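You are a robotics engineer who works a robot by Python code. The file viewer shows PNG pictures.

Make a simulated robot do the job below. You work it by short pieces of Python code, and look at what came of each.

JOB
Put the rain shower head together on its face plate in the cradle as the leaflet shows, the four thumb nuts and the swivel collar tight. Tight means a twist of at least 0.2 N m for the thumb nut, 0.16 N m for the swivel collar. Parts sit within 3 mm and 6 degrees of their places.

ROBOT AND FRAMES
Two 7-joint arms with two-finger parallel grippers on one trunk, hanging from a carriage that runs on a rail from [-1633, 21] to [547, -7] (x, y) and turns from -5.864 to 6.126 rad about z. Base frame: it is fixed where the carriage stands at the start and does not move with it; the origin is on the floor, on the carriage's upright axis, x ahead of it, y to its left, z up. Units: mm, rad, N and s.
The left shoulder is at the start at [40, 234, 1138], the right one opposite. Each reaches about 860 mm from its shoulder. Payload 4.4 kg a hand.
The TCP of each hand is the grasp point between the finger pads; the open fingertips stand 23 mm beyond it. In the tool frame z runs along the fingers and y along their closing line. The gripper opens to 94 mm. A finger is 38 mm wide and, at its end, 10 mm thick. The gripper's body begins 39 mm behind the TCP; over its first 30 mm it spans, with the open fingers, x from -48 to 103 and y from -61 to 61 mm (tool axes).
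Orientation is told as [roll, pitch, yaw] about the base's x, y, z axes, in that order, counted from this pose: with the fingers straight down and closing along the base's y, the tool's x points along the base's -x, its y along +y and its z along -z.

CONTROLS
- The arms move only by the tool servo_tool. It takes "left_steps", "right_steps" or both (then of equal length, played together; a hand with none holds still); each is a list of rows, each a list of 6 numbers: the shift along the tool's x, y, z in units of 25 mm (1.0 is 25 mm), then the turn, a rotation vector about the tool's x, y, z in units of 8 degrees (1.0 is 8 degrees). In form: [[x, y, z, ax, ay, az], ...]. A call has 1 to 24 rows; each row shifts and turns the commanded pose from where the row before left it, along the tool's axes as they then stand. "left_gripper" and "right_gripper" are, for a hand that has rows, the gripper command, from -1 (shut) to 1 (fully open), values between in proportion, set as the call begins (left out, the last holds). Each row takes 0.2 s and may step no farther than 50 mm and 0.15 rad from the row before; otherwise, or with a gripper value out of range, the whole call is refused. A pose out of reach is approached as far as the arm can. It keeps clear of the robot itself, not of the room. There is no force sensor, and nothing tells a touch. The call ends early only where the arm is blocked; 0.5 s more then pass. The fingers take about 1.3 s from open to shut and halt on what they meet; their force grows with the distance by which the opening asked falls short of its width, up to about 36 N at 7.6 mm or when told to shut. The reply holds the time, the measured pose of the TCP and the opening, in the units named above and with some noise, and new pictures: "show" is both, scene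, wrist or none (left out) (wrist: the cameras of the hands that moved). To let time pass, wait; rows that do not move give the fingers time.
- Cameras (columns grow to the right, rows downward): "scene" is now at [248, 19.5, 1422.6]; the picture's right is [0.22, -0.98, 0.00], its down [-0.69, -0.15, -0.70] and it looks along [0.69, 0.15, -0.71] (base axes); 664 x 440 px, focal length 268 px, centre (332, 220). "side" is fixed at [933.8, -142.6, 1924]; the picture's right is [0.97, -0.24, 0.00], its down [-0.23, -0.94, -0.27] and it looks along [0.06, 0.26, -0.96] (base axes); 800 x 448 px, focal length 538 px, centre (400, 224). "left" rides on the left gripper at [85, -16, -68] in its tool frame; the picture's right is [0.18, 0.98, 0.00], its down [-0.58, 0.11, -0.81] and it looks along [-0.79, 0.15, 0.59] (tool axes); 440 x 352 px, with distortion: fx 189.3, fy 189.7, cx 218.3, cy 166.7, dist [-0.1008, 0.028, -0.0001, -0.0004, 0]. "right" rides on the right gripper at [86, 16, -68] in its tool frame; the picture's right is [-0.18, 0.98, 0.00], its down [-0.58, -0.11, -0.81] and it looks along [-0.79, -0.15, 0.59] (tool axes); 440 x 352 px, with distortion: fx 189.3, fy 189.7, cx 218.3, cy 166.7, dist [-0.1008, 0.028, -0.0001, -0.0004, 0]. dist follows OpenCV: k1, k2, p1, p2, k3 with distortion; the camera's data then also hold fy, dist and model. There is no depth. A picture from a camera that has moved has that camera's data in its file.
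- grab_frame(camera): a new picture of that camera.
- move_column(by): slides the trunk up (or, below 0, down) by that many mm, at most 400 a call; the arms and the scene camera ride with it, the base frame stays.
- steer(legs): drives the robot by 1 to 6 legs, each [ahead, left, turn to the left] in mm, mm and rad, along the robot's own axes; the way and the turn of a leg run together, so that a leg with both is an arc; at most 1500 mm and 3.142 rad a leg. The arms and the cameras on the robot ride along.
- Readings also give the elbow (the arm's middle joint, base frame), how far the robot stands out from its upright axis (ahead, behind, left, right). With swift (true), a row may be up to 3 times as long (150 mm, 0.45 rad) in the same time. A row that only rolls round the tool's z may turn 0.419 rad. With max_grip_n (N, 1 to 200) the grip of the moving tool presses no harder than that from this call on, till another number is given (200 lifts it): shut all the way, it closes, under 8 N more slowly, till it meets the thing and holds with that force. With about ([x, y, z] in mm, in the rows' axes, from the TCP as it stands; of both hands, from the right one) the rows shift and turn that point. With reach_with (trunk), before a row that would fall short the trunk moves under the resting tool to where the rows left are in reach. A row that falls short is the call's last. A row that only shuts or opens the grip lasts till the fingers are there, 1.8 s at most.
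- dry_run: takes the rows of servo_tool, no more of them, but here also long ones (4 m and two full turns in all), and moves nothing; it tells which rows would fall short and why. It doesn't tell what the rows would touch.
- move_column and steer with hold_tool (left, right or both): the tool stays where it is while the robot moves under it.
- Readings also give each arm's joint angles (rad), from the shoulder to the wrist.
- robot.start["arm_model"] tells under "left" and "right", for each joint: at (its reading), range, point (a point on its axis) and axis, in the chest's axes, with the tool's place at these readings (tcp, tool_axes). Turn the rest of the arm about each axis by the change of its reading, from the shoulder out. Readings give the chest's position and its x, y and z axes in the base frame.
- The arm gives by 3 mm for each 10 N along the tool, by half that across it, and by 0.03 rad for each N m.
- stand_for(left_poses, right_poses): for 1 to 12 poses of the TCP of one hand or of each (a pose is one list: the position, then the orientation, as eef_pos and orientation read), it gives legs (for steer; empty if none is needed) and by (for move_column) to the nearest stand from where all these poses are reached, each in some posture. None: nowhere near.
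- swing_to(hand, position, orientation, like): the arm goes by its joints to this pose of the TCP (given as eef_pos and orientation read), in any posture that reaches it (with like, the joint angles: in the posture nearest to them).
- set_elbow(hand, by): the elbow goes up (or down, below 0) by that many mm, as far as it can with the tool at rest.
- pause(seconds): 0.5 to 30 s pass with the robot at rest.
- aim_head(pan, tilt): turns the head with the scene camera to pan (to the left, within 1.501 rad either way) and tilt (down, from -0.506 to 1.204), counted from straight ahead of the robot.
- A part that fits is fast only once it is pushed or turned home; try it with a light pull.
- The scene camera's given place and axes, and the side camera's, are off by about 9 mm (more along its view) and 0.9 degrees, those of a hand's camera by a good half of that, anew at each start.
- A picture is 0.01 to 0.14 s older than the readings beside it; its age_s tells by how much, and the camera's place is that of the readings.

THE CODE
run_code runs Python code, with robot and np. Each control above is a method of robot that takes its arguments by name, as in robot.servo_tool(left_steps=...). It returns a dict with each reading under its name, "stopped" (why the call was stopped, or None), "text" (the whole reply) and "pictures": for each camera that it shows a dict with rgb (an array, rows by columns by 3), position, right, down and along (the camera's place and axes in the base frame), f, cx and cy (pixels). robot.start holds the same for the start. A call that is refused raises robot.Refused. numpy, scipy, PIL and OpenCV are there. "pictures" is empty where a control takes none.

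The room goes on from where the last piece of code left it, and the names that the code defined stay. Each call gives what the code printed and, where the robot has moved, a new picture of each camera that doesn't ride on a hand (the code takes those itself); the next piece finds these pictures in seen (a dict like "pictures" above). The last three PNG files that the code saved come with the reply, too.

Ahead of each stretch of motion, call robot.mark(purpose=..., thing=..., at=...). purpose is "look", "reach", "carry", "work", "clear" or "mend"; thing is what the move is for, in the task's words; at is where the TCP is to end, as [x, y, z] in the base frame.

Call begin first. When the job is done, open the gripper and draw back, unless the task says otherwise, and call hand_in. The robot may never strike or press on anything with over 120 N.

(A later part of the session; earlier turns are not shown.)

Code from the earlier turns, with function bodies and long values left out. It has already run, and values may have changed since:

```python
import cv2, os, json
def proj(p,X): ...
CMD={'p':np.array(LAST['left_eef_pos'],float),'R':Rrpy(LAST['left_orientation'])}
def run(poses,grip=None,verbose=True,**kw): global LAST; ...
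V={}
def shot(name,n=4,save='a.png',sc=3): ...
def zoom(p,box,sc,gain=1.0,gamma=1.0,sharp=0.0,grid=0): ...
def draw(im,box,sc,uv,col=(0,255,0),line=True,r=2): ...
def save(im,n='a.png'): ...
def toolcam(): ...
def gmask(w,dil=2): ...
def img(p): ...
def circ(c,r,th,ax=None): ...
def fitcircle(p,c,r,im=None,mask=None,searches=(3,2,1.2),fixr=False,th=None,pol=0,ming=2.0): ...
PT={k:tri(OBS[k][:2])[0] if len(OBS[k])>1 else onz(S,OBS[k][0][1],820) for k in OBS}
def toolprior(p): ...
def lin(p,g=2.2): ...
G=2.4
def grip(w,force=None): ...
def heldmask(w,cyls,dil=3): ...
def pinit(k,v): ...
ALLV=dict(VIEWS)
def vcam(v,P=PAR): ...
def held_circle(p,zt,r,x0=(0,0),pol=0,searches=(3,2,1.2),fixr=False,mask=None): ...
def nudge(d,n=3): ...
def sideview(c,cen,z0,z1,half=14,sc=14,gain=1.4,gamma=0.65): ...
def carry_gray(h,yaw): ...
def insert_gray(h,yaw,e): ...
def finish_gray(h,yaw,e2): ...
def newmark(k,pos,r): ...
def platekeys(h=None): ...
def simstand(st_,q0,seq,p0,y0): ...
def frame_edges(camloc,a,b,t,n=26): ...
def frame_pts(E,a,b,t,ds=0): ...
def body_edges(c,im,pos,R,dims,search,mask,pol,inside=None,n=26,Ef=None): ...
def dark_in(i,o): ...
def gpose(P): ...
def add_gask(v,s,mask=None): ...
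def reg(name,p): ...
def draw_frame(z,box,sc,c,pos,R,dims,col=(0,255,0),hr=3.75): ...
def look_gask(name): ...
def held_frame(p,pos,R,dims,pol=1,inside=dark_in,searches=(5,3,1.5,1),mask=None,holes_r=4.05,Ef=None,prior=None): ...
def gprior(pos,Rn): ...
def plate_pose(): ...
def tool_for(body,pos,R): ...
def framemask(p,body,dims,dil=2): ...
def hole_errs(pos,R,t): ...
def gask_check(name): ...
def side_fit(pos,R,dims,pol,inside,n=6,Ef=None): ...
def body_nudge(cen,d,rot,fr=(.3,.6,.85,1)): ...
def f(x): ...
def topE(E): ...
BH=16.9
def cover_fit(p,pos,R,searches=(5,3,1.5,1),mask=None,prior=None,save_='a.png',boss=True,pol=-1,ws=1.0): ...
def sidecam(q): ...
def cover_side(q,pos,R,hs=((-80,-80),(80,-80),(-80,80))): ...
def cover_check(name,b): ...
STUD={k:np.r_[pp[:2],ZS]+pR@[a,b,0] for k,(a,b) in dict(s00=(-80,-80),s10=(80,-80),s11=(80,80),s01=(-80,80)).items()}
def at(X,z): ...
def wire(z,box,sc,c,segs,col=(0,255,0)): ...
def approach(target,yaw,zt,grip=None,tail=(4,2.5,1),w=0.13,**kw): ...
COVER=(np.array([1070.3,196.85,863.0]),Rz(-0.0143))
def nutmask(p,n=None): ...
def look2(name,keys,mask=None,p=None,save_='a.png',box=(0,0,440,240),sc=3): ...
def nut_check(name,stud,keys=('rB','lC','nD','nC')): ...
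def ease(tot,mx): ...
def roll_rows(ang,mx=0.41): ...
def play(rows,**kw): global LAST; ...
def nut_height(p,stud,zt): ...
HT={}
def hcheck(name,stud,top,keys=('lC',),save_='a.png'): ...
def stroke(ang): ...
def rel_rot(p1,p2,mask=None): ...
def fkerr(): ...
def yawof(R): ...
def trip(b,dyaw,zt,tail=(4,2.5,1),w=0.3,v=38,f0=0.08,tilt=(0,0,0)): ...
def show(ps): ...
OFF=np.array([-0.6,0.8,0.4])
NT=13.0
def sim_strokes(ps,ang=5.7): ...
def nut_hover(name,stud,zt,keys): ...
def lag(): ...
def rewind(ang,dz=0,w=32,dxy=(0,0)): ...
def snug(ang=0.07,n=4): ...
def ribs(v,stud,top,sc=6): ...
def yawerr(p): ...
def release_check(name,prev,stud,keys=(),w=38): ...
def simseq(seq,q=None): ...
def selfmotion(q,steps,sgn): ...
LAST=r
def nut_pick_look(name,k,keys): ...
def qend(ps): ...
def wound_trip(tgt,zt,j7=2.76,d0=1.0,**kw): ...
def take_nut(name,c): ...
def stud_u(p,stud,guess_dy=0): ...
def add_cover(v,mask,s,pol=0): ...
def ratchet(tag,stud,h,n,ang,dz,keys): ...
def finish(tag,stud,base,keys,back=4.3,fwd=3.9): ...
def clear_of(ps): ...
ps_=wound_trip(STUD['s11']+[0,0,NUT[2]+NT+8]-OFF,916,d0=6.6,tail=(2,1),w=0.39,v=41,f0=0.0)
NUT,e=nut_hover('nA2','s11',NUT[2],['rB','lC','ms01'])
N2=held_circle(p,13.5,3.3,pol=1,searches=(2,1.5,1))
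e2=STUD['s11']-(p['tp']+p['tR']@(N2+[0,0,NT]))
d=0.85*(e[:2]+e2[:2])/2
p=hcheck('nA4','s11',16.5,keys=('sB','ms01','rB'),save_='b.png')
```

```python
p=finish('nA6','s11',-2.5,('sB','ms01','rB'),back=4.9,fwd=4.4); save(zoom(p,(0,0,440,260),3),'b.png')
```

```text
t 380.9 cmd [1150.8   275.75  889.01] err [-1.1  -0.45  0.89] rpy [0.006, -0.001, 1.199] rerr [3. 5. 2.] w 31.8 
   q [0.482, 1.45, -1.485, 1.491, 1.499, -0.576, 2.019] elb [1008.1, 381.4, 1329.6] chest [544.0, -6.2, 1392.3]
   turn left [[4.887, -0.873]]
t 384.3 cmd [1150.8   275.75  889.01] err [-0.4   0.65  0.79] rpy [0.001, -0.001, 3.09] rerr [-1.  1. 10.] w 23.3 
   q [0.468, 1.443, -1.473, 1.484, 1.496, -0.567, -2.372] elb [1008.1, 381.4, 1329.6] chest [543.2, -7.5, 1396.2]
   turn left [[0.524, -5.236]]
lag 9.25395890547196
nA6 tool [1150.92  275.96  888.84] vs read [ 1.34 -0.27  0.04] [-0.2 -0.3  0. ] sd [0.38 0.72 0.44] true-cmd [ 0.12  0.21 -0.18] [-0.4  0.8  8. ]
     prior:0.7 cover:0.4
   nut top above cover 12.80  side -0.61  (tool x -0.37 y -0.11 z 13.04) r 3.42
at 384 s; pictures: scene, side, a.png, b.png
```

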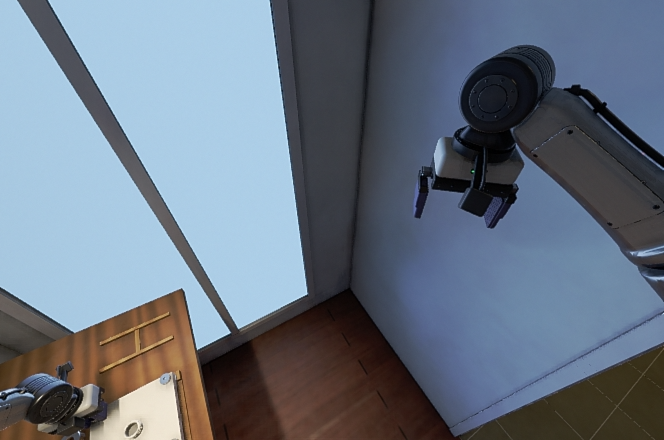

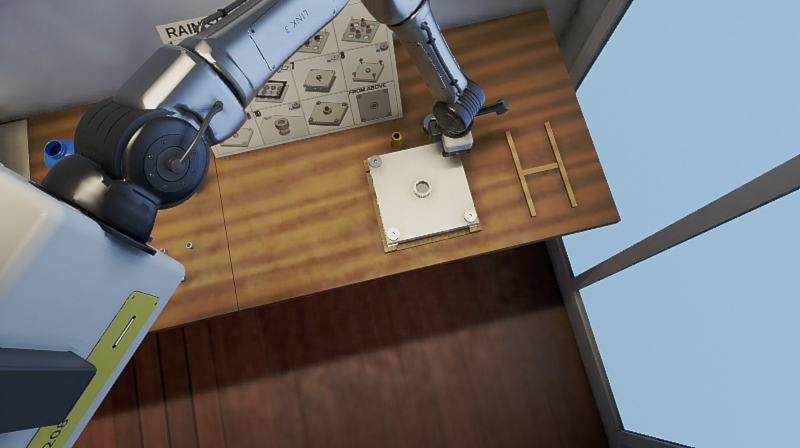

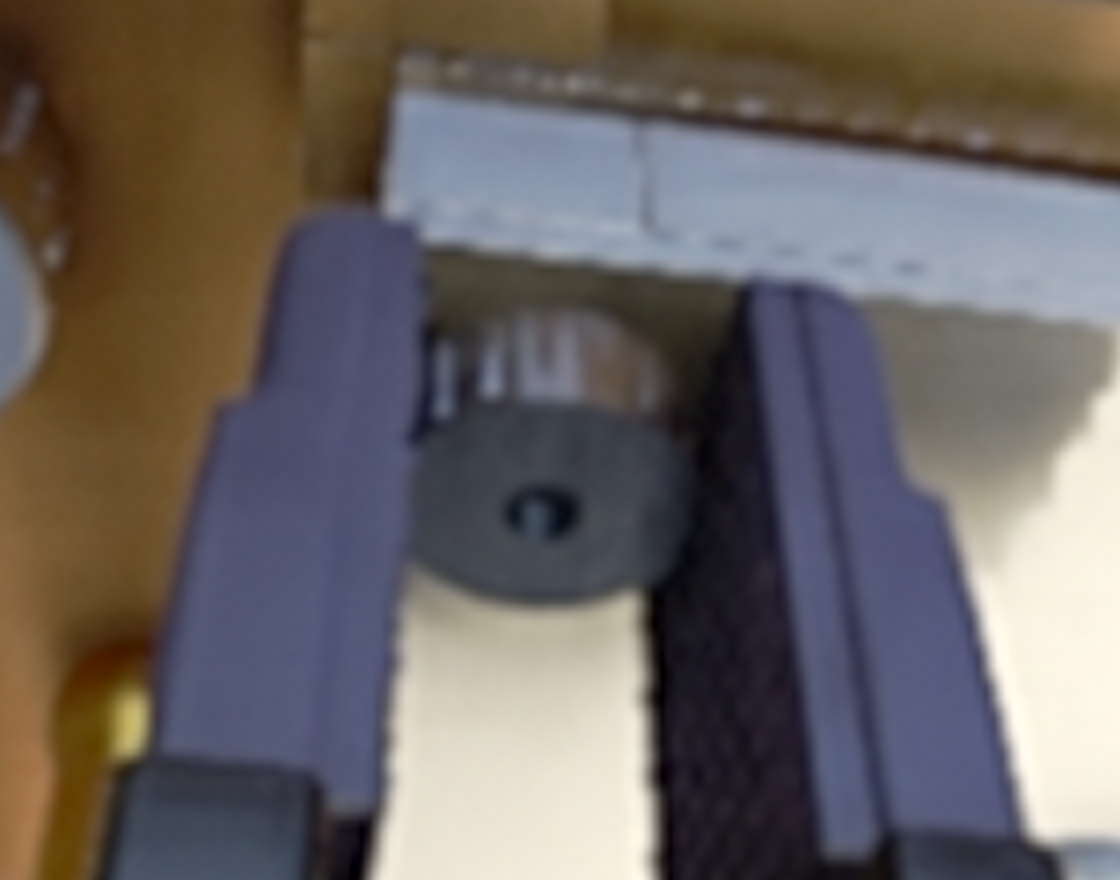

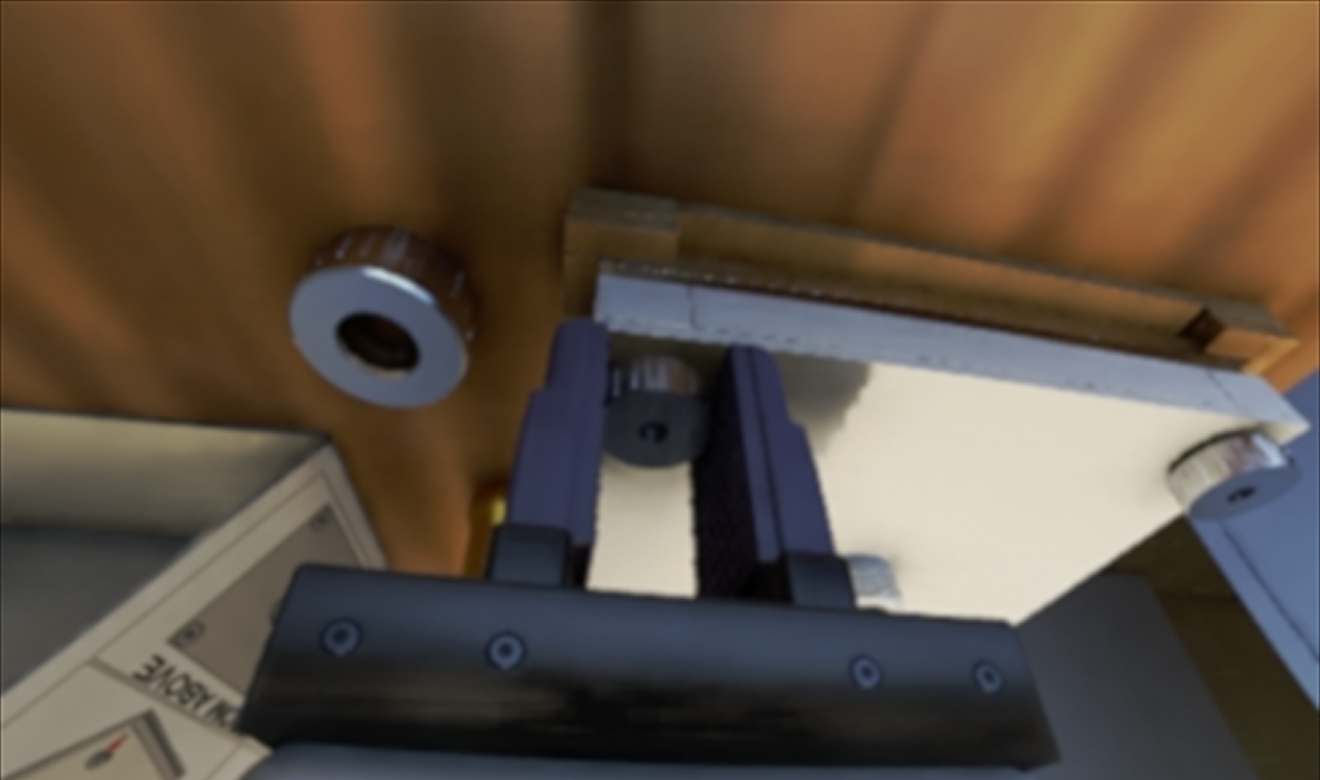

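```python
robot.mark(purpose='clear',thing='thumb nut',at=[float(STUD['s11'][0]),float(STUD['s11'][1]),908.0])
release_check('nA7','nA6','s11',keys=('lC','ms10'),w=36)
cand=[]
for v in ALLV:
    if v in('side','scene0','scene1','right0'): continue
    try: c=vcam(v)
    except Exception: continue
    ok=True; m=gmask(ALLV[v].get('w',94),4)
    for z in(822,845,869):
        X=np.r_[PT['rB'][:2],z]; d=X-c['position']; u=proj(c,X)[0]
        if d@c['along']<0.55*np.linalg.norm(d) or not(12<u[0]<428 and 12<u[1]<260) or m[int(u[1]),int(u[0])]: ok=False; break
    if ok and not v.startswith(('cv','n')) or (ok and v in('nB5',)):
        X=np.r_[PT['rB'][:2],845]; d=X-c['position']; el=np.degrees(np.arcsin(-d[2]/np.linalg.norm(d))); cand.append((round(el),round(np.linalg.norm(d)),v))
sel=sorted(cand,key=lambda x:x[1]/np.cos(np.radians(x[0]))**2)[:4]; print(sel)
save(np.hstack([sideview(vcam(x[2]),np.r_[PT['rB'][:2],845],808,882,half=18,sc=11,gain=1.3) for x in sel]),'b.png')
def leaflet(v,x0,x1,s0,s1,sc=4):
    c=vcam(v); xs=np.arange(x0,x1,1/sc); ss=np.arange(s1,s0,-1/sc); xx,s_=np.meshgrid(xs,ss); X=np.stack([xx,387+s_*0.53,820+s_*0.848],-1)
    uv=proj(c,X.reshape(-1,3)).reshape(*xx.shape,2).astype(np.float32); im=img(c); im=im+0.8*(im-cv2.GaussianBlur(im,(0,0),1.1))
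    return np.clip(1.25*cv2.remap(im,uv[...,0],uv[...,1],cv2.INTER_CUBIC),0,255).astype(np.uint8)
save(np.vstack([leaflet('nB2',640,1090,0,115,3),leaflet('nC0',640,1090,0,115,3),leaflet('nC2',640,1090,0,115,3)]),'c.png')
```

```text
t 385.3 cmd [1150.8   275.75  889.01] err [-0.4   0.95  0.69] rpy [0.0, -0.001, 3.078] rerr [ 0.  1. -2.] w 36.4 
   q [0.468, 1.443, -1.473, 1.484, 1.496, -0.567, -2.382] elb [1008.7, 380.8, 1327.3] chest [543.3, -7.2, 1396.2]
   turn left [[0.524, -5.236]]
nA7 tool [1150.77  275.82  889.35] vs read [ 0.37 -0.53  0.08] [3.5 0.1 1.3] sd [0.16 0.26 0.17] true-cmd [-0.03  0.07  0.34] [ 4.1  1.4 -2.9]
     prior:1.1 cover:0.5 lC:0.5 ms10:0.4
   nut top above cover 13.49  side -0.26  (tool x -0.14 y 0.13 z 12.85) r 3.42
SPRING-BACK mrad: picture 11.0, pose reading 12.0, joints 9.9
[(29, 181, 'w6'), (29, 182, 'w3'), (31, 175, 'gA4'), (40, 140, 'gB4')]
at 385 s; pictures: scene, side, a.png, b.png, c.png
```

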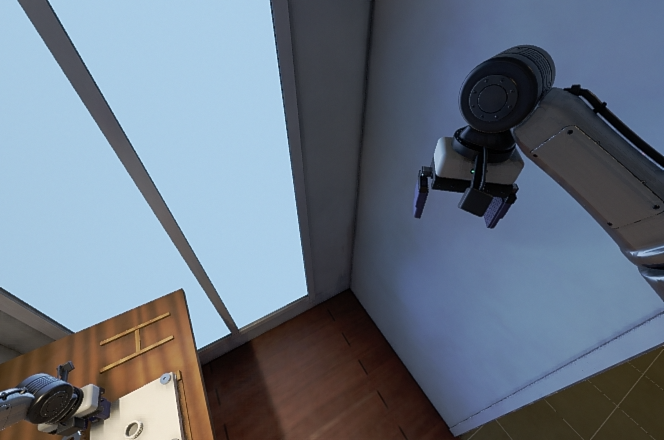

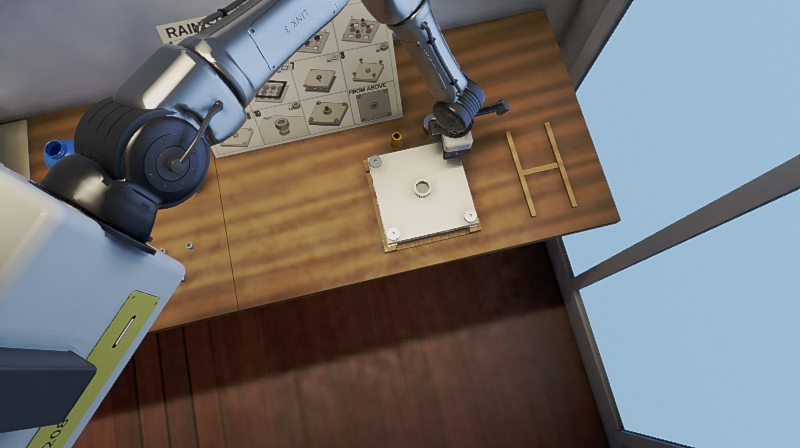

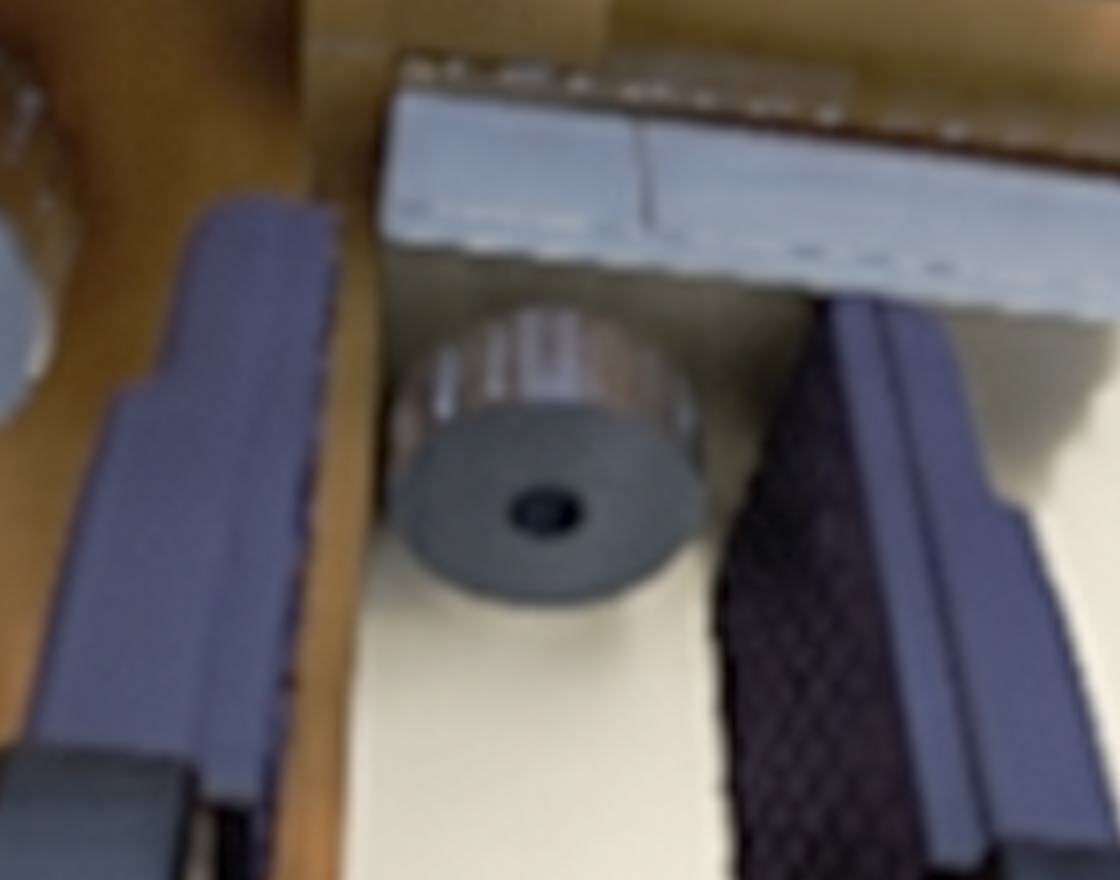

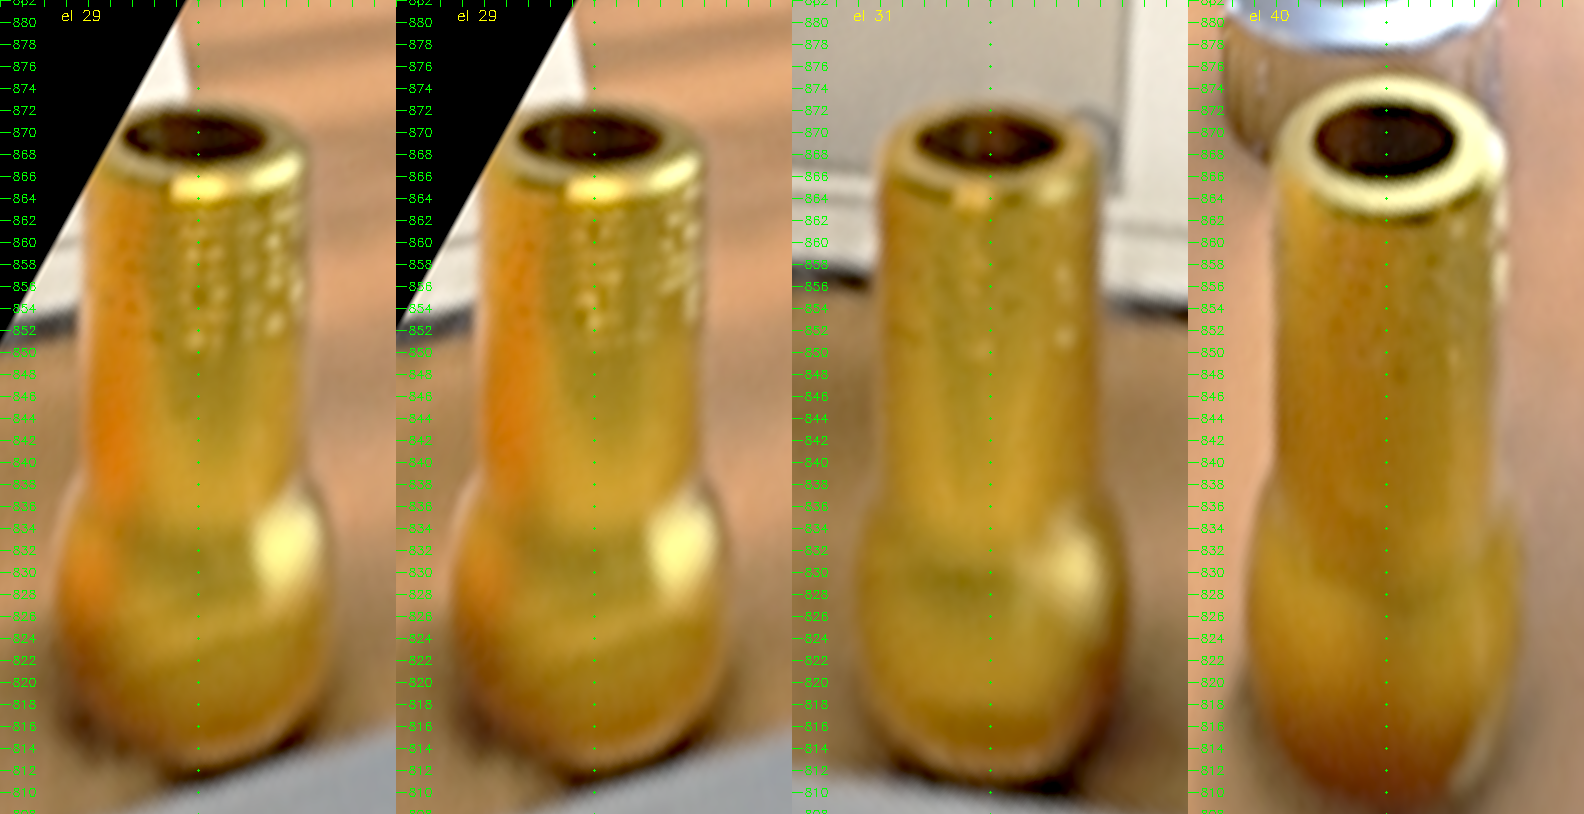

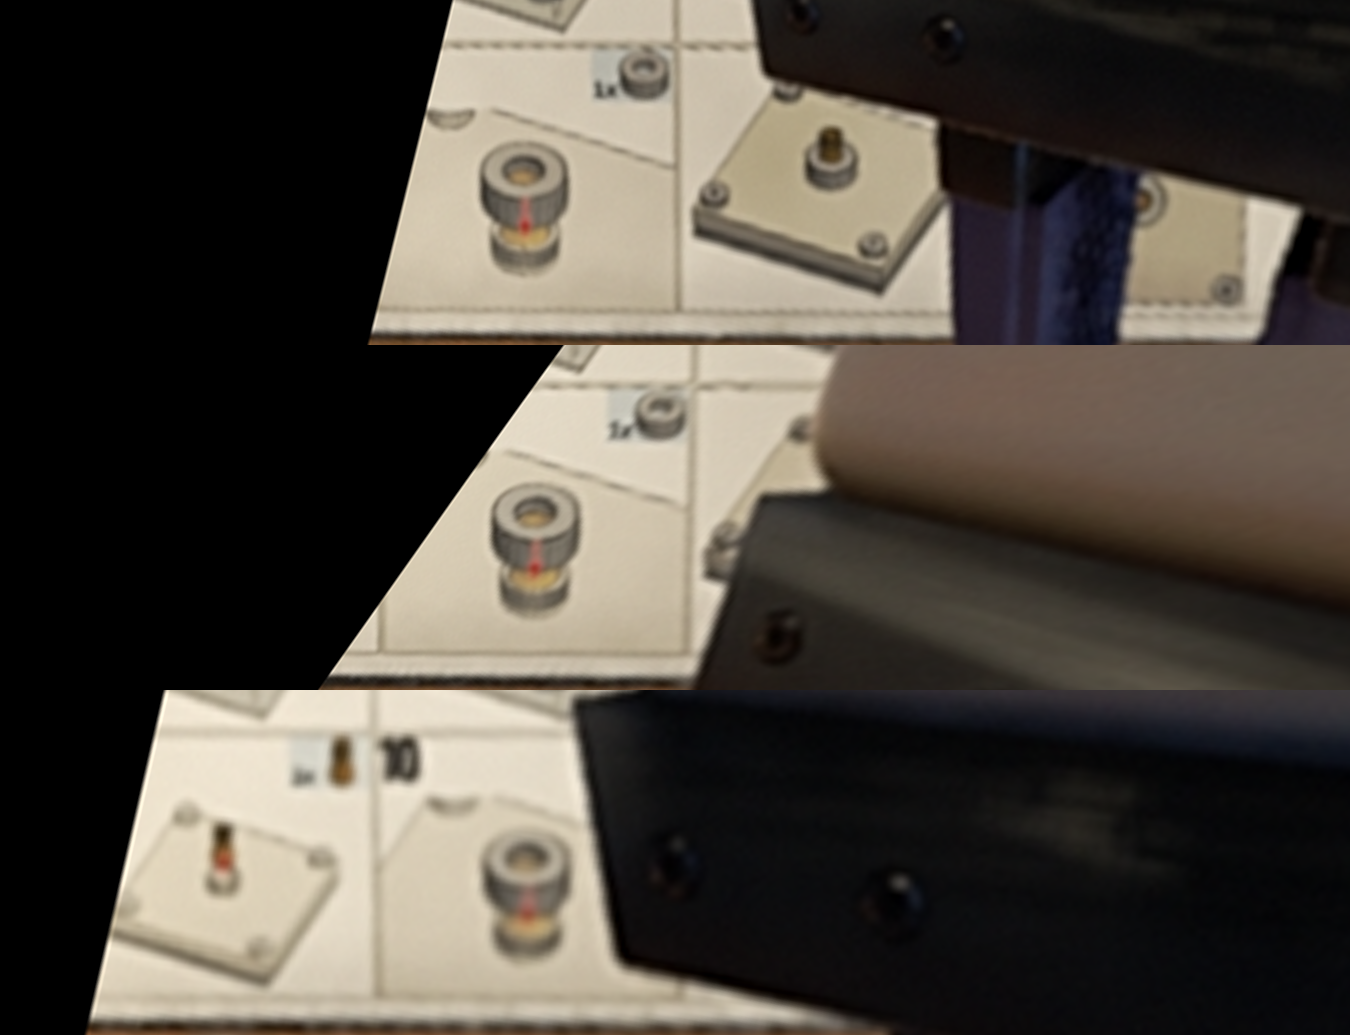

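```python
tiles=[]
for v in('nA2','nB2','cv6b'):
    c=vcam(v); X=np.r_[COVER[0][:2],872]; u=proj(c,X)[0].round().astype(int); box=(u[0]-45,u[1]-38,u[0]+45,u[1]+38); z=zoom(ALLV[v],box,5.5,1.0,0.9,sharp=0.6); th=np.linspace(0,6.283,40)
    for zz,r_,col in((879.9,13.5,(255,0,0)),(863,13.5,(0,255,0)),(866,13.5,(0,255,255)),(863,18,(255,255,0))): draw(z,box,5.5,proj(c,circ(np.r_[X[:2],zz],r_,th)),col,line=False,r=1)
    tiles.append(z)
    o=fitcircle(c,np.r_[X[:2],879.9],13.5,im=lin(ALLV[v],G),searches=(2,1.2,1),pol=1,ming=0.5); print(v,'mouth',o['c'],o['r'])
save(np.hstack(tiles),'a.png')
tiles=[]
for v in('nA7','k_0','nB8','gA4'):
    tiles.append(sideview(vcam(v),np.r_[PT['lC'][:2],830],795,862,half=26,sc=8,gain=1.3))
save(np.hstack(tiles),'b.png')
for v in('nA7','gA4','nB8'):
    c=vcam(v); o=fitcircle(c,PT['lC'],11,im=lin(ALLV[v],G),searches=(2,1.2,1),pol=1,ming=0.3); o2=fitcircle(c,PT['lC'],22,im=lin(ALLV[v],G),searches=(2,1.2,1),ming=0.3); print(v,o['c'],o['r'],o['frac'],o2['r'])
```

```text
nA2 mouth [1070.35  196.83  879.9 ] 13.41077440828548
nB2 mouth [1069.53  197.09  879.9 ] 13.398993513073217
cv6b mouth [1070.65  196.46  879.9 ] 14.292499129510949
nA7 [1136.86  347.93  840.71] 11.15463912927995 0.8 21.85273460601746
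gA4 [1136.83  346.8   840.71] 11.308846837722088 0.7166666666666667 20.52308737588596
nB8 [1136.48  348.2   840.71] 10.80027456258116 0.5833333333333334 21.59504802749115
at 385 s; pictures: a.png, b.png
```

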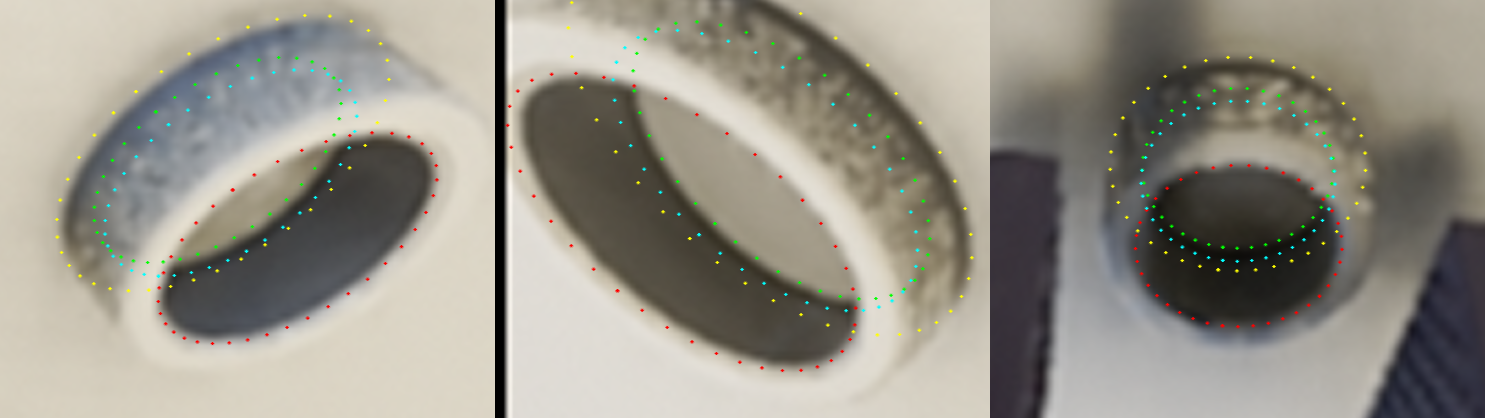

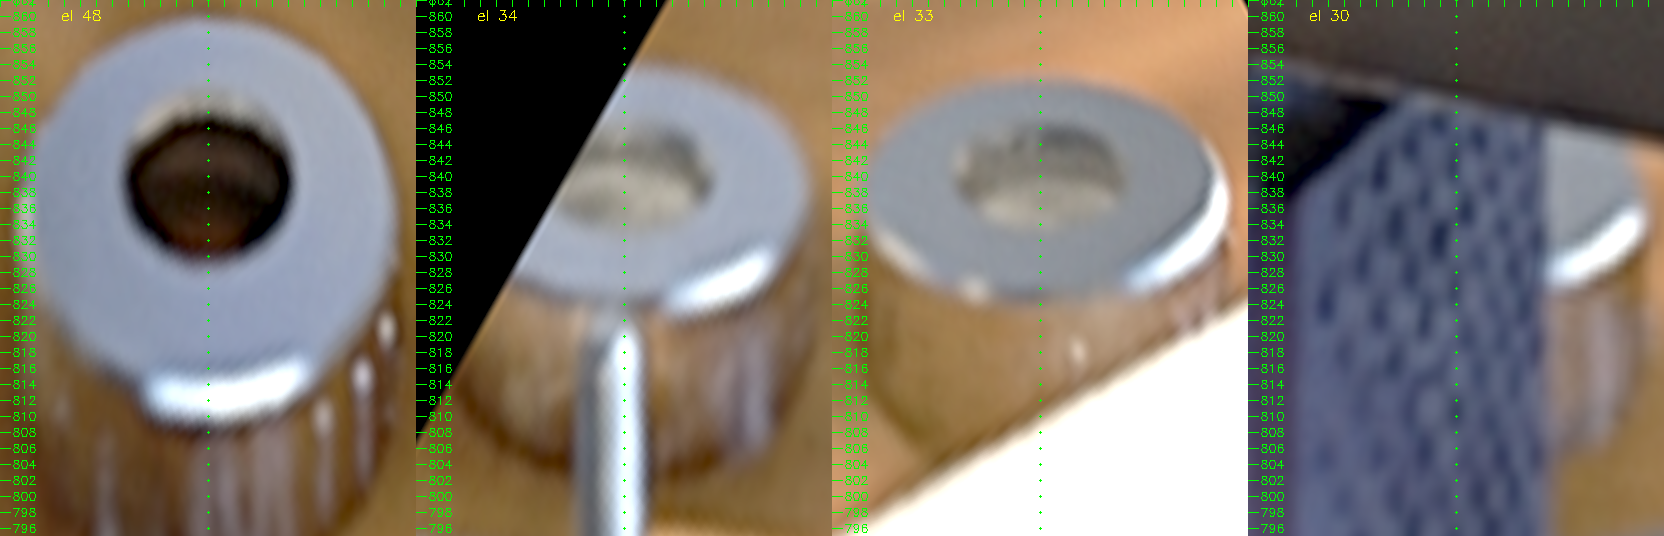

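```python
OFF=np.array([-0.4,0.5,0.4])
dy=(np.pi-0.01)-yawof(CMD['R'])
ps_=trip(np.r_[PT['rB'][:2],895.5]-OFF,dy,910,tail=(3,2,1),w=0.14,v=34); clear_of(ps_+[(ps_[-1][0]-[0,0,20],ps_[-1][1])]); print([p.round().tolist() for p,_ in ps_])
robot.mark(purpose='reach',thing='ball joint',at=[float(PT['rB'][0]),float(PT['rB'][1]),876.0])
run(ps_,grip=32)
p=look2('rB0',['ms01','ms00'],gmask(LAST['left_grip_width'])); t=p['tR'].T@(PT['rB']-p['tp']); print(t); c=held_circle(p,t[2],7,x0=t[:2],pol=1)
```

```text
clear of leaflet 43, of bottle 370
[[1151.0, 276.0, 900.0], [1139.0, 281.0, 909.0], [1115.0, 293.0, 910.0], [1090.0, 304.0, 910.0], [1065.0, 316.0, 910.0], [1050.0, 323.0, 908.0], [1048.0, 324.0, 901.0], [1048.0, 324.0, 898.0], [1048.0, 324.0, 896.0], [1048.0, 324.0, 895.0]]
t 387.6 cmd [1047.67  324.02  895.1 ] err [0.93 2.08 0.9 ] rpy [0.002, -0.003, 3.129] rerr [-2.  3. -3.] w 32.4 
   q [0.314, 1.581, -1.587, 1.745, 1.096, -0.339, -1.909] elb [994.6, 407.3, 1368.3] chest [543.4, -7.2, 1396.2]
rB0 tool [1048.25  325.23  895.82] vs read [ 0.36 -0.97 -0.07] [ 0.5 -0.  -0.1] sd [0.4  0.21 0.35] true-cmd [0.59 1.21 0.72] [-1.3  4.2 -4.1]
     prior:0.5 cover:0.3 ms00:0.5
[-0.87  0.69 26.43]
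  held [-1.07  0.67 26.43] r 9.39 frac 0.78 rms 0.18
at 388 s; pictures: scene, side, a.png
```

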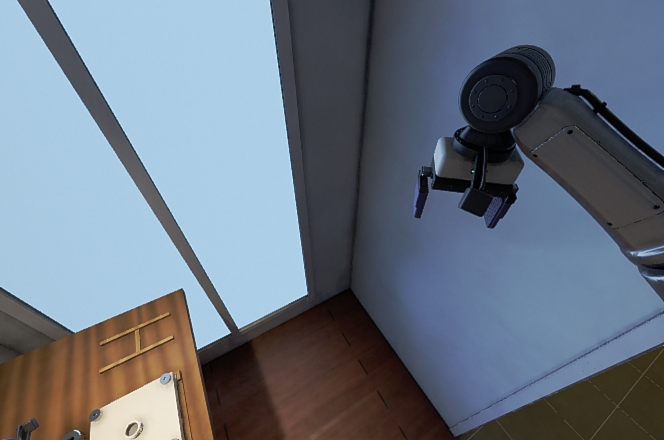

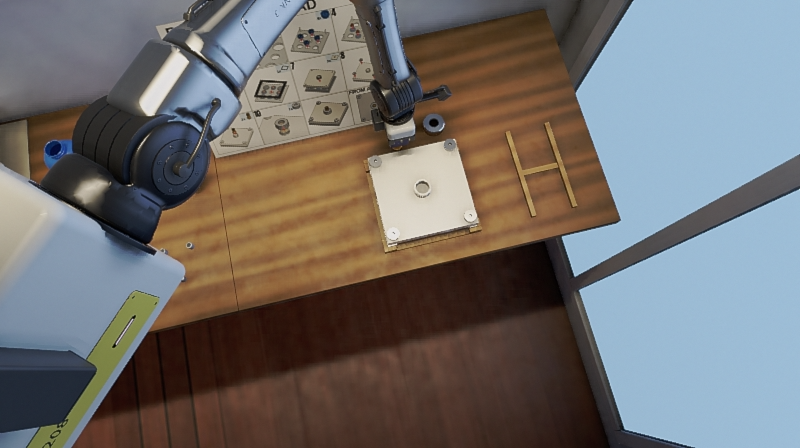

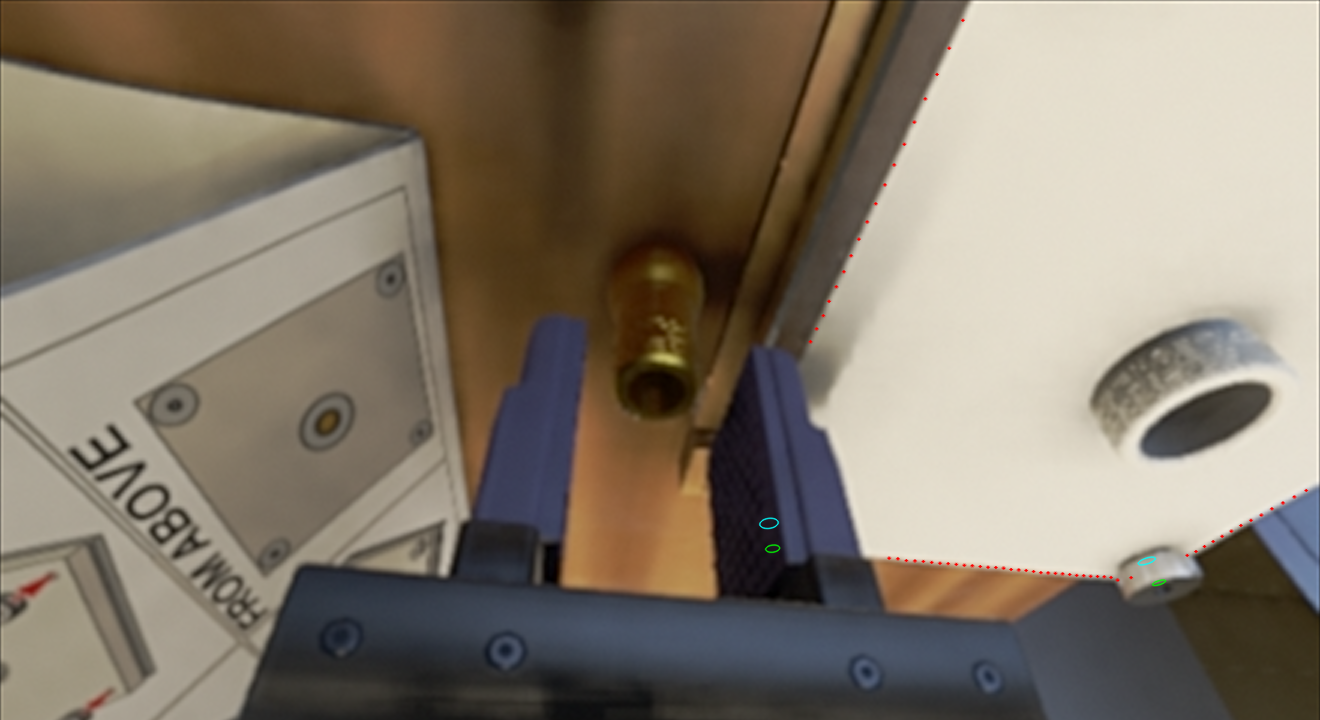

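```python
nudge(CMD['R']@[-0.7,0.65,19.4],4); grip(0)
p=shot('rB1',save=None); zt=0.5*(7.0+toolprior(p)[0][2]-PT['rB'][2]); print(zt); save(zoom(p,(150,70,290,200),7,1.2,0.7,sharp=0.7),'c.png')
assert 17.5<LAST['left_grip_width']<22
BL=PT['rB'][2]-819.3; BOSS=np.r_[COVER[0][:2],863.]
tgt=BOSS+[0,0,BH+5+BL+zt]-OFF
ps_=trip(tgt,1.5,tgt[2]+4,tail=(1.5,0.7),w=0.145,v=32,f0=0.2); show(ps_); clear_of(ps_)
```

```text
t 388.9 cmd [1046.96  323.38  875.7 ] err [0.34 1.02 0.5 ] rpy [0.002, -0.003, 3.129] rerr [-2.  3. -3.] w 32.4 
   q [0.302, 1.534, -1.592, 1.695, 1.077, -0.323, -1.89] elb [993.4, 403.9, 1351.9] chest [543.3, -7.2, 1396.2]
t 389.8 cmd [1046.96  323.38  875.7 ] err [0.24 1.02 0.4 ] rpy [0.002, -0.003, 3.129] rerr [-2.  3. -3.] w 19.7 
   q [0.302, 1.532, -1.592, 1.695, 1.077, -0.323, -1.89] elb [993.4, 403.9, 1351.9] chest [543.3, -7.2, 1396.2]
7.256389052845236
15 [(1047, 323, 888, -3.1), (1047, 323, 912, -3.0), (1047, 322, 938, -2.87), (1049, 311, 946, -2.73), (1052, 296, 946, -2.6), (1055, 282, 946, -2.46), (1057, 268, 946, -2.32), (1060, 253, 946, -2.19), (1063, 239, 946, -2.05), (1065, 224, 946, -1.92), (1068, 210, 946, -1.78), (1070, 200, 946, -1.69), (1071, 196, 944, -1.65), (1071, 196, 943, -1.65), (1071, 196, 942, -1.65)]
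q end [ 0.51  1.53 -1.46  1.93  1.07 -0.73 -0.27] elbow max y 416.0 margin [1.46 0.87 0.98 0.57 1.75 1.28 1.18]
every row is in reach
clear of leaflet 50, of bottle 348
at 390 s; pictures: scene, side, c.png
```

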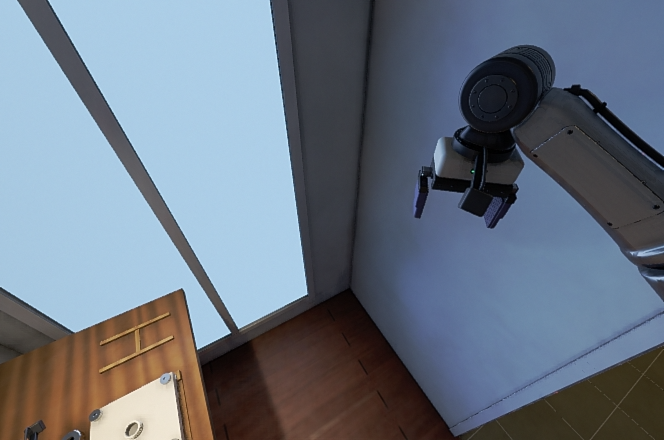

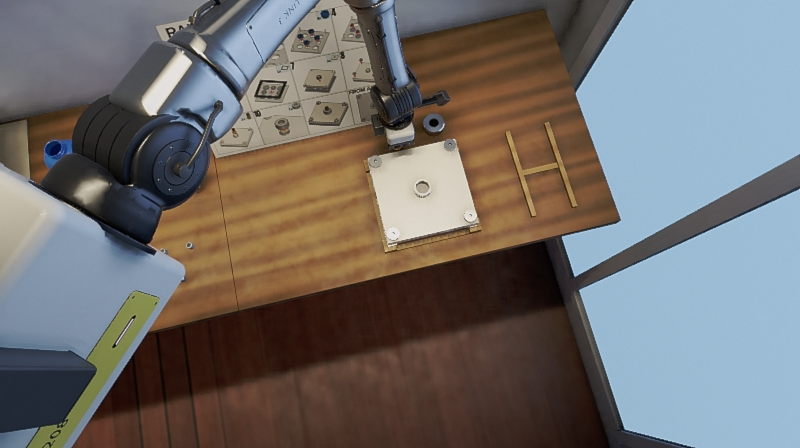

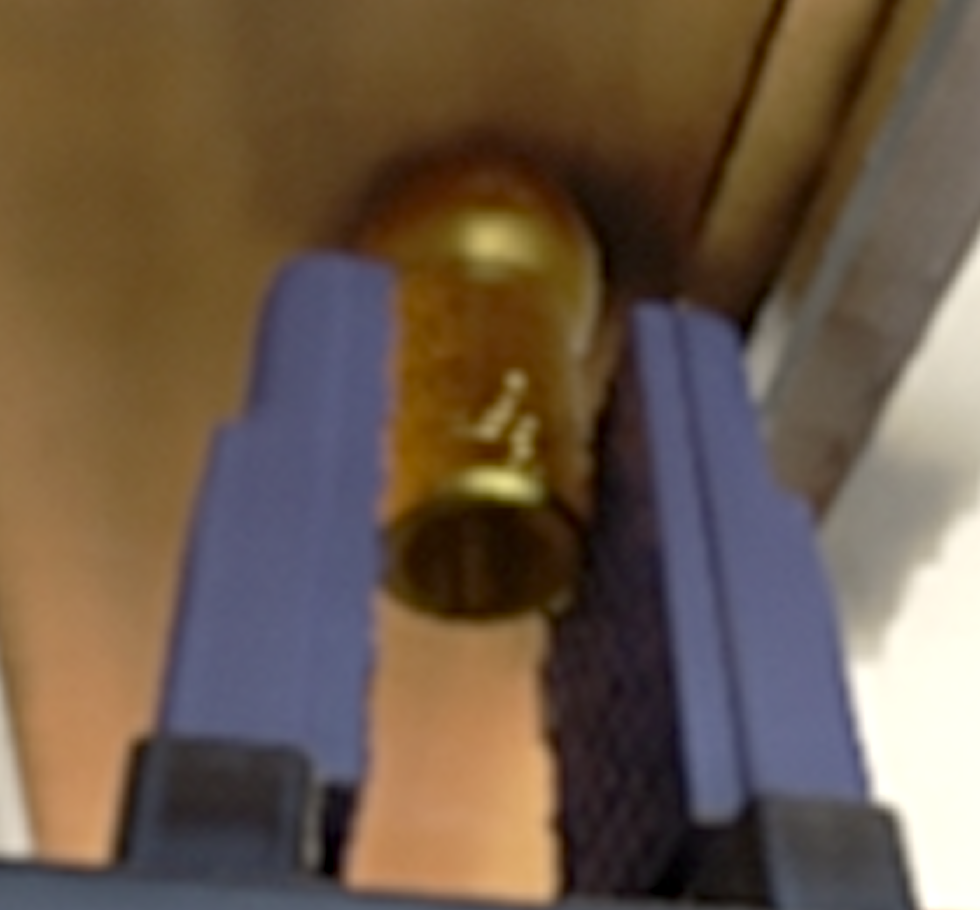

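```python
robot.mark(purpose='carry',thing='ball joint',at=[float(BOSS[0]),float(BOSS[1]),920.4])
run(ps_)
p=shot('rB2',save=None); m=heldmask(p['w'],[(0,0,zt,zt+BL,12.6)],dil=2)
p=look2('rB2',['ms00','ms10','ms01','ms11'],m,p)
cN=held_circle(p,zt,7,pol=1,searches=(2,1.2,1)); held_circle(p,zt,9.5,searches=(2,1.2,1))
c=dict(p,**toolcam()); box=(185,50,255,170); z=zoom(p,box,9,1.1,0.8,sharp=0.7); z2=z.copy(); th=np.linspace(0,6.283,40)
for zz,r_ in((879.9,13.5),(879.9,18),(863,18)): draw(z2,box,9,proj(p['cam'],circ(np.r_[BOSS[:2],zz],r_,th)),(0,255,0),line=False,r=1)
def sphere_outline(c,X,r,th):
    d=X-c['position']; L=np.linalg.norm(d); d/=L; a=np.cross(d,[0,1,0]); a/=np.linalg.norm(a); b=np.cross(d,a)
    return X-d*r*r/L+r*np.sqrt(1-r*r/L/L)*(np.cos(th)[:,None]*a+np.sin(th)[:,None]*b)
draw(z2,box,9,proj(c,sphere_outline(c,np.array([0,-0.15,zt+41]),12.5,th)),(255,0,0),line=False,r=1); draw(z2,box,9,proj(c,circ([0,-0.15,zt],7,th)),(255,0,0),line=False,r=1)
save(np.hstack([z,z2]),'b.png'); print('boss mouth in tool',p['tR'].T@(BOSS+[0,0,BH]-p['tp']))
```

```text
t 393.0 cmd [1070.7   196.35  941.85] err [-0.4   1.05  0.15] rpy [-0.004, 0.003, -1.657] rerr [ 3.  4. -5.] w 19.7 
   q [0.552, 1.532, -1.497, 1.937, 1.073, -0.735, -0.279] elb [1002.2, 394.2, 1357.8] chest [542.2, -6.2, 1393.9]
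rB2 tool [1070.64  196.92  942.8 ] vs read [0.44 0.16 0.57] [0.9 0.3 0.5] sd [0.18 0.3  0.17] true-cmd [-0.06  0.57  0.95] [ 3.3  4.3 -5.6]
     prior:0.5 cover:0.3 ms00:0.3 ms10:0.5
  held [-1.12 -0.05  7.26] r 8.15 frac 0.40 rms 0.10
  held [ 1.06 -0.45  7.26] r 10.23 frac 0.42 rms 0.09
boss mouth in tool [-0.29 -0.04 62.9 ]
at 393 s; pictures: scene, side, a.png, b.png
```

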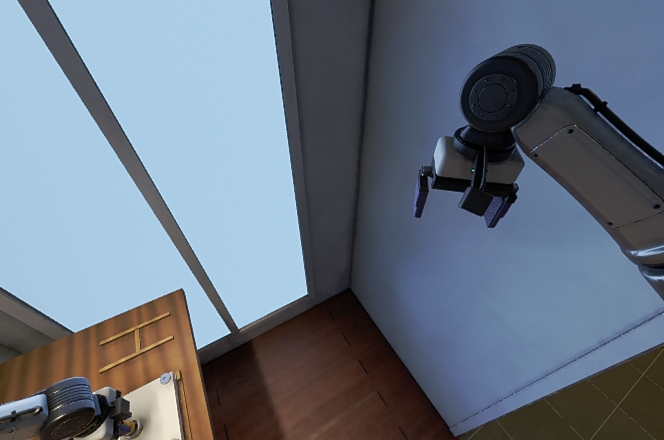

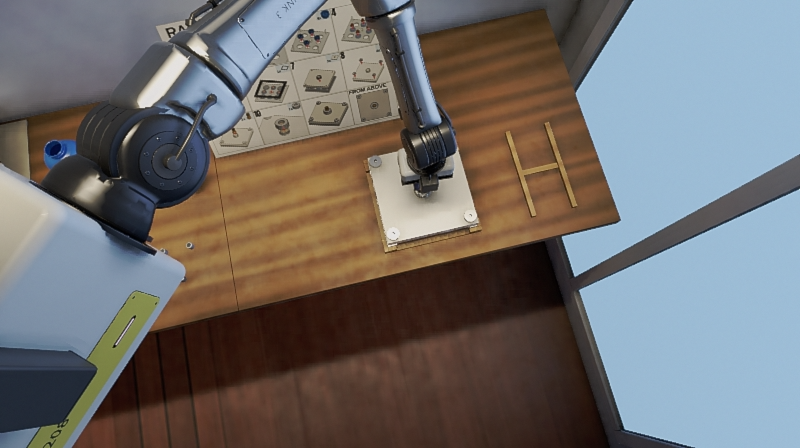

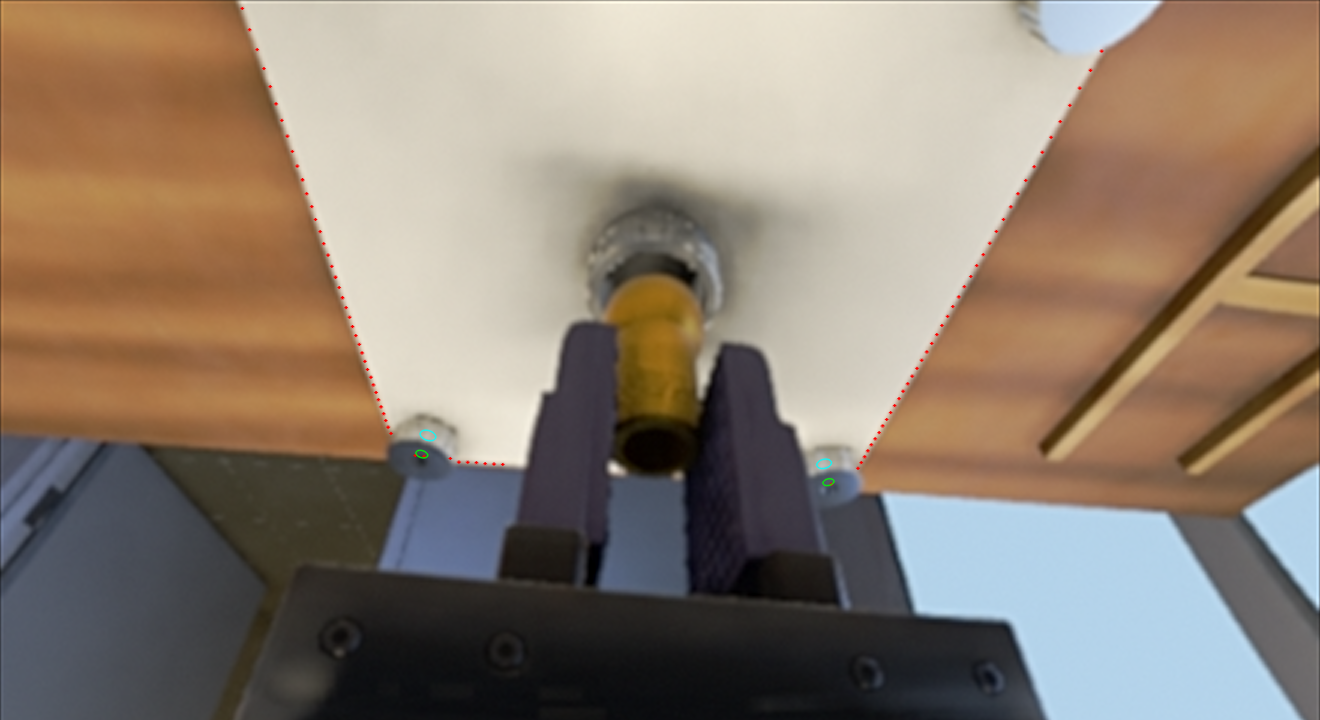

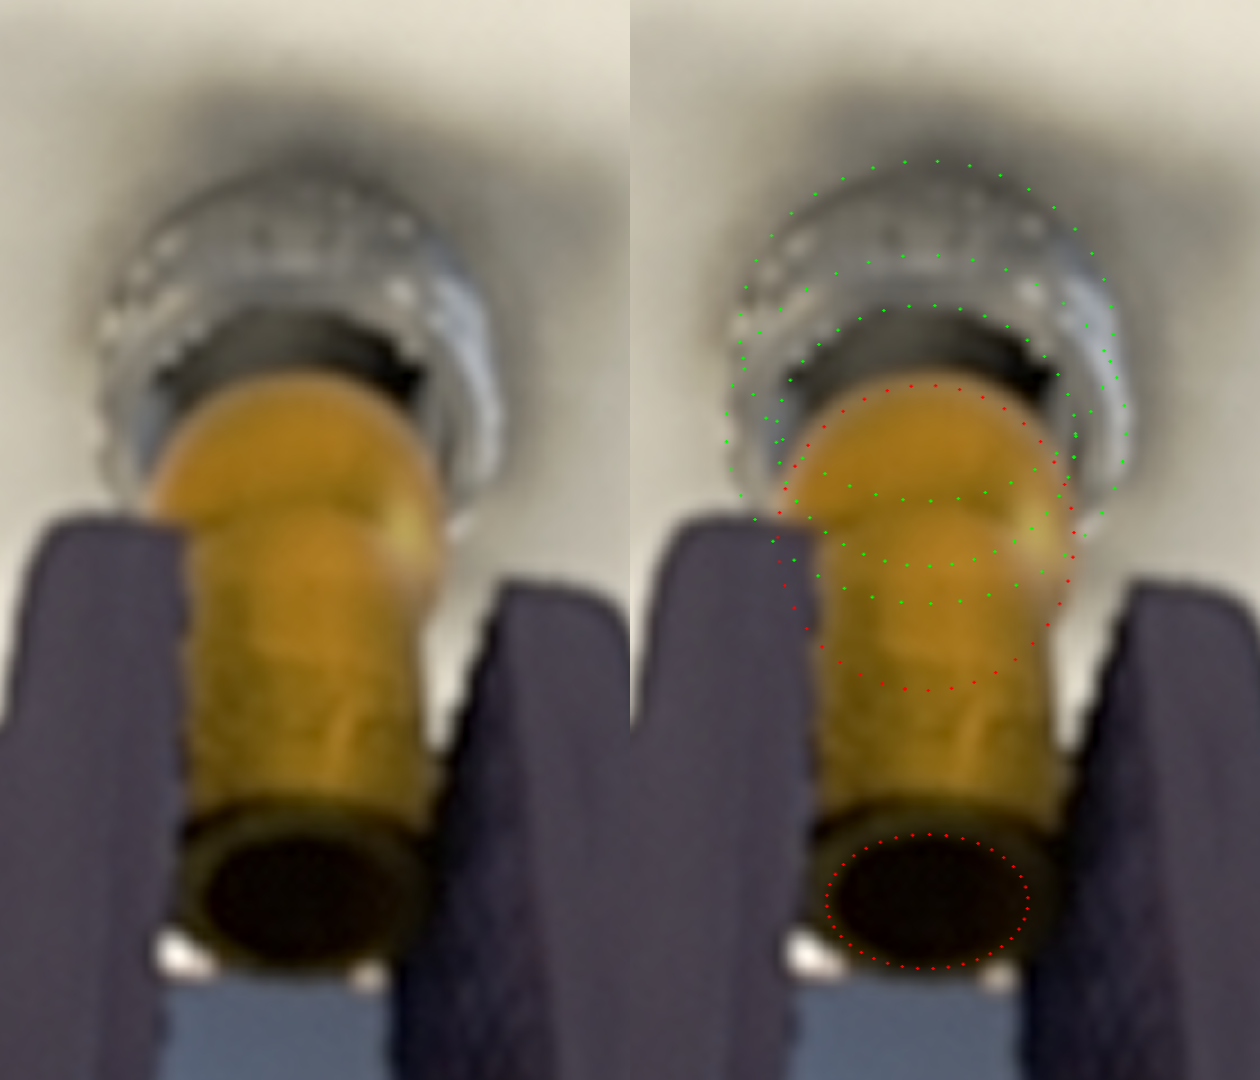

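```python
nudge(CMD['R']@[-0.4,0.1,0]+[0,0,-23.0],5)
p=shot('rB3',save=None); p=look2('rB3',['ms00','ms10','ms01','ms11'],heldmask(p['w'],[(0,0,zt,zt+BL,12.6)],dil=2),p,save_=None)
print('ball bottom',p['tp']+p['tR']@[0.2,-0.15,zt+BL]-BOSS)
box=(185,50,255,170); z=zoom(p,box,9,1.1,0.8,sharp=0.7); z2=z.copy(); c=dict(p,**toolcam())
for zz,r_ in((879.9,13.5),(879.9,18),(863,18)): draw(z2,box,9,proj(p['cam'],circ(np.r_[BOSS[:2],zz],r_,th)),(0,255,0),line=False,r=1)
draw(z2,box,9,proj(c,circ([0,-0.15,zt],7,th)),(255,0,0),line=False,r=1); save(np.hstack([z,z2]),'b.png')
```

```text
t 394.2 cmd [1070.77  195.94  918.85] err [-1.77  1.06  2.15] rpy [-0.004, 0.002, -1.659] rerr [ 2.  4. -7.] w 19.7 
   q [0.531, 1.485, -1.508, 1.883, 1.051, -0.707, -0.271] elb [1008.1, 385.1, 1340.6] chest [542.2, -6.2, 1394.0]
rB3 tool [1070.39  196.07  920.75] vs read [ 0.83 -0.1  -0.81] [ 1.4 -0.   0.9] sd [0.17 0.31 0.14] true-cmd [-0.38  0.12  1.9 ] [ 3.5  3.6 -6.9]
     prior:0.7 cover:0.3 ms00:0.7 ms10:0.3
ball bottom [-0.25 -0.37  0.4 ]
at 394 s; pictures: scene, side, b.png
```

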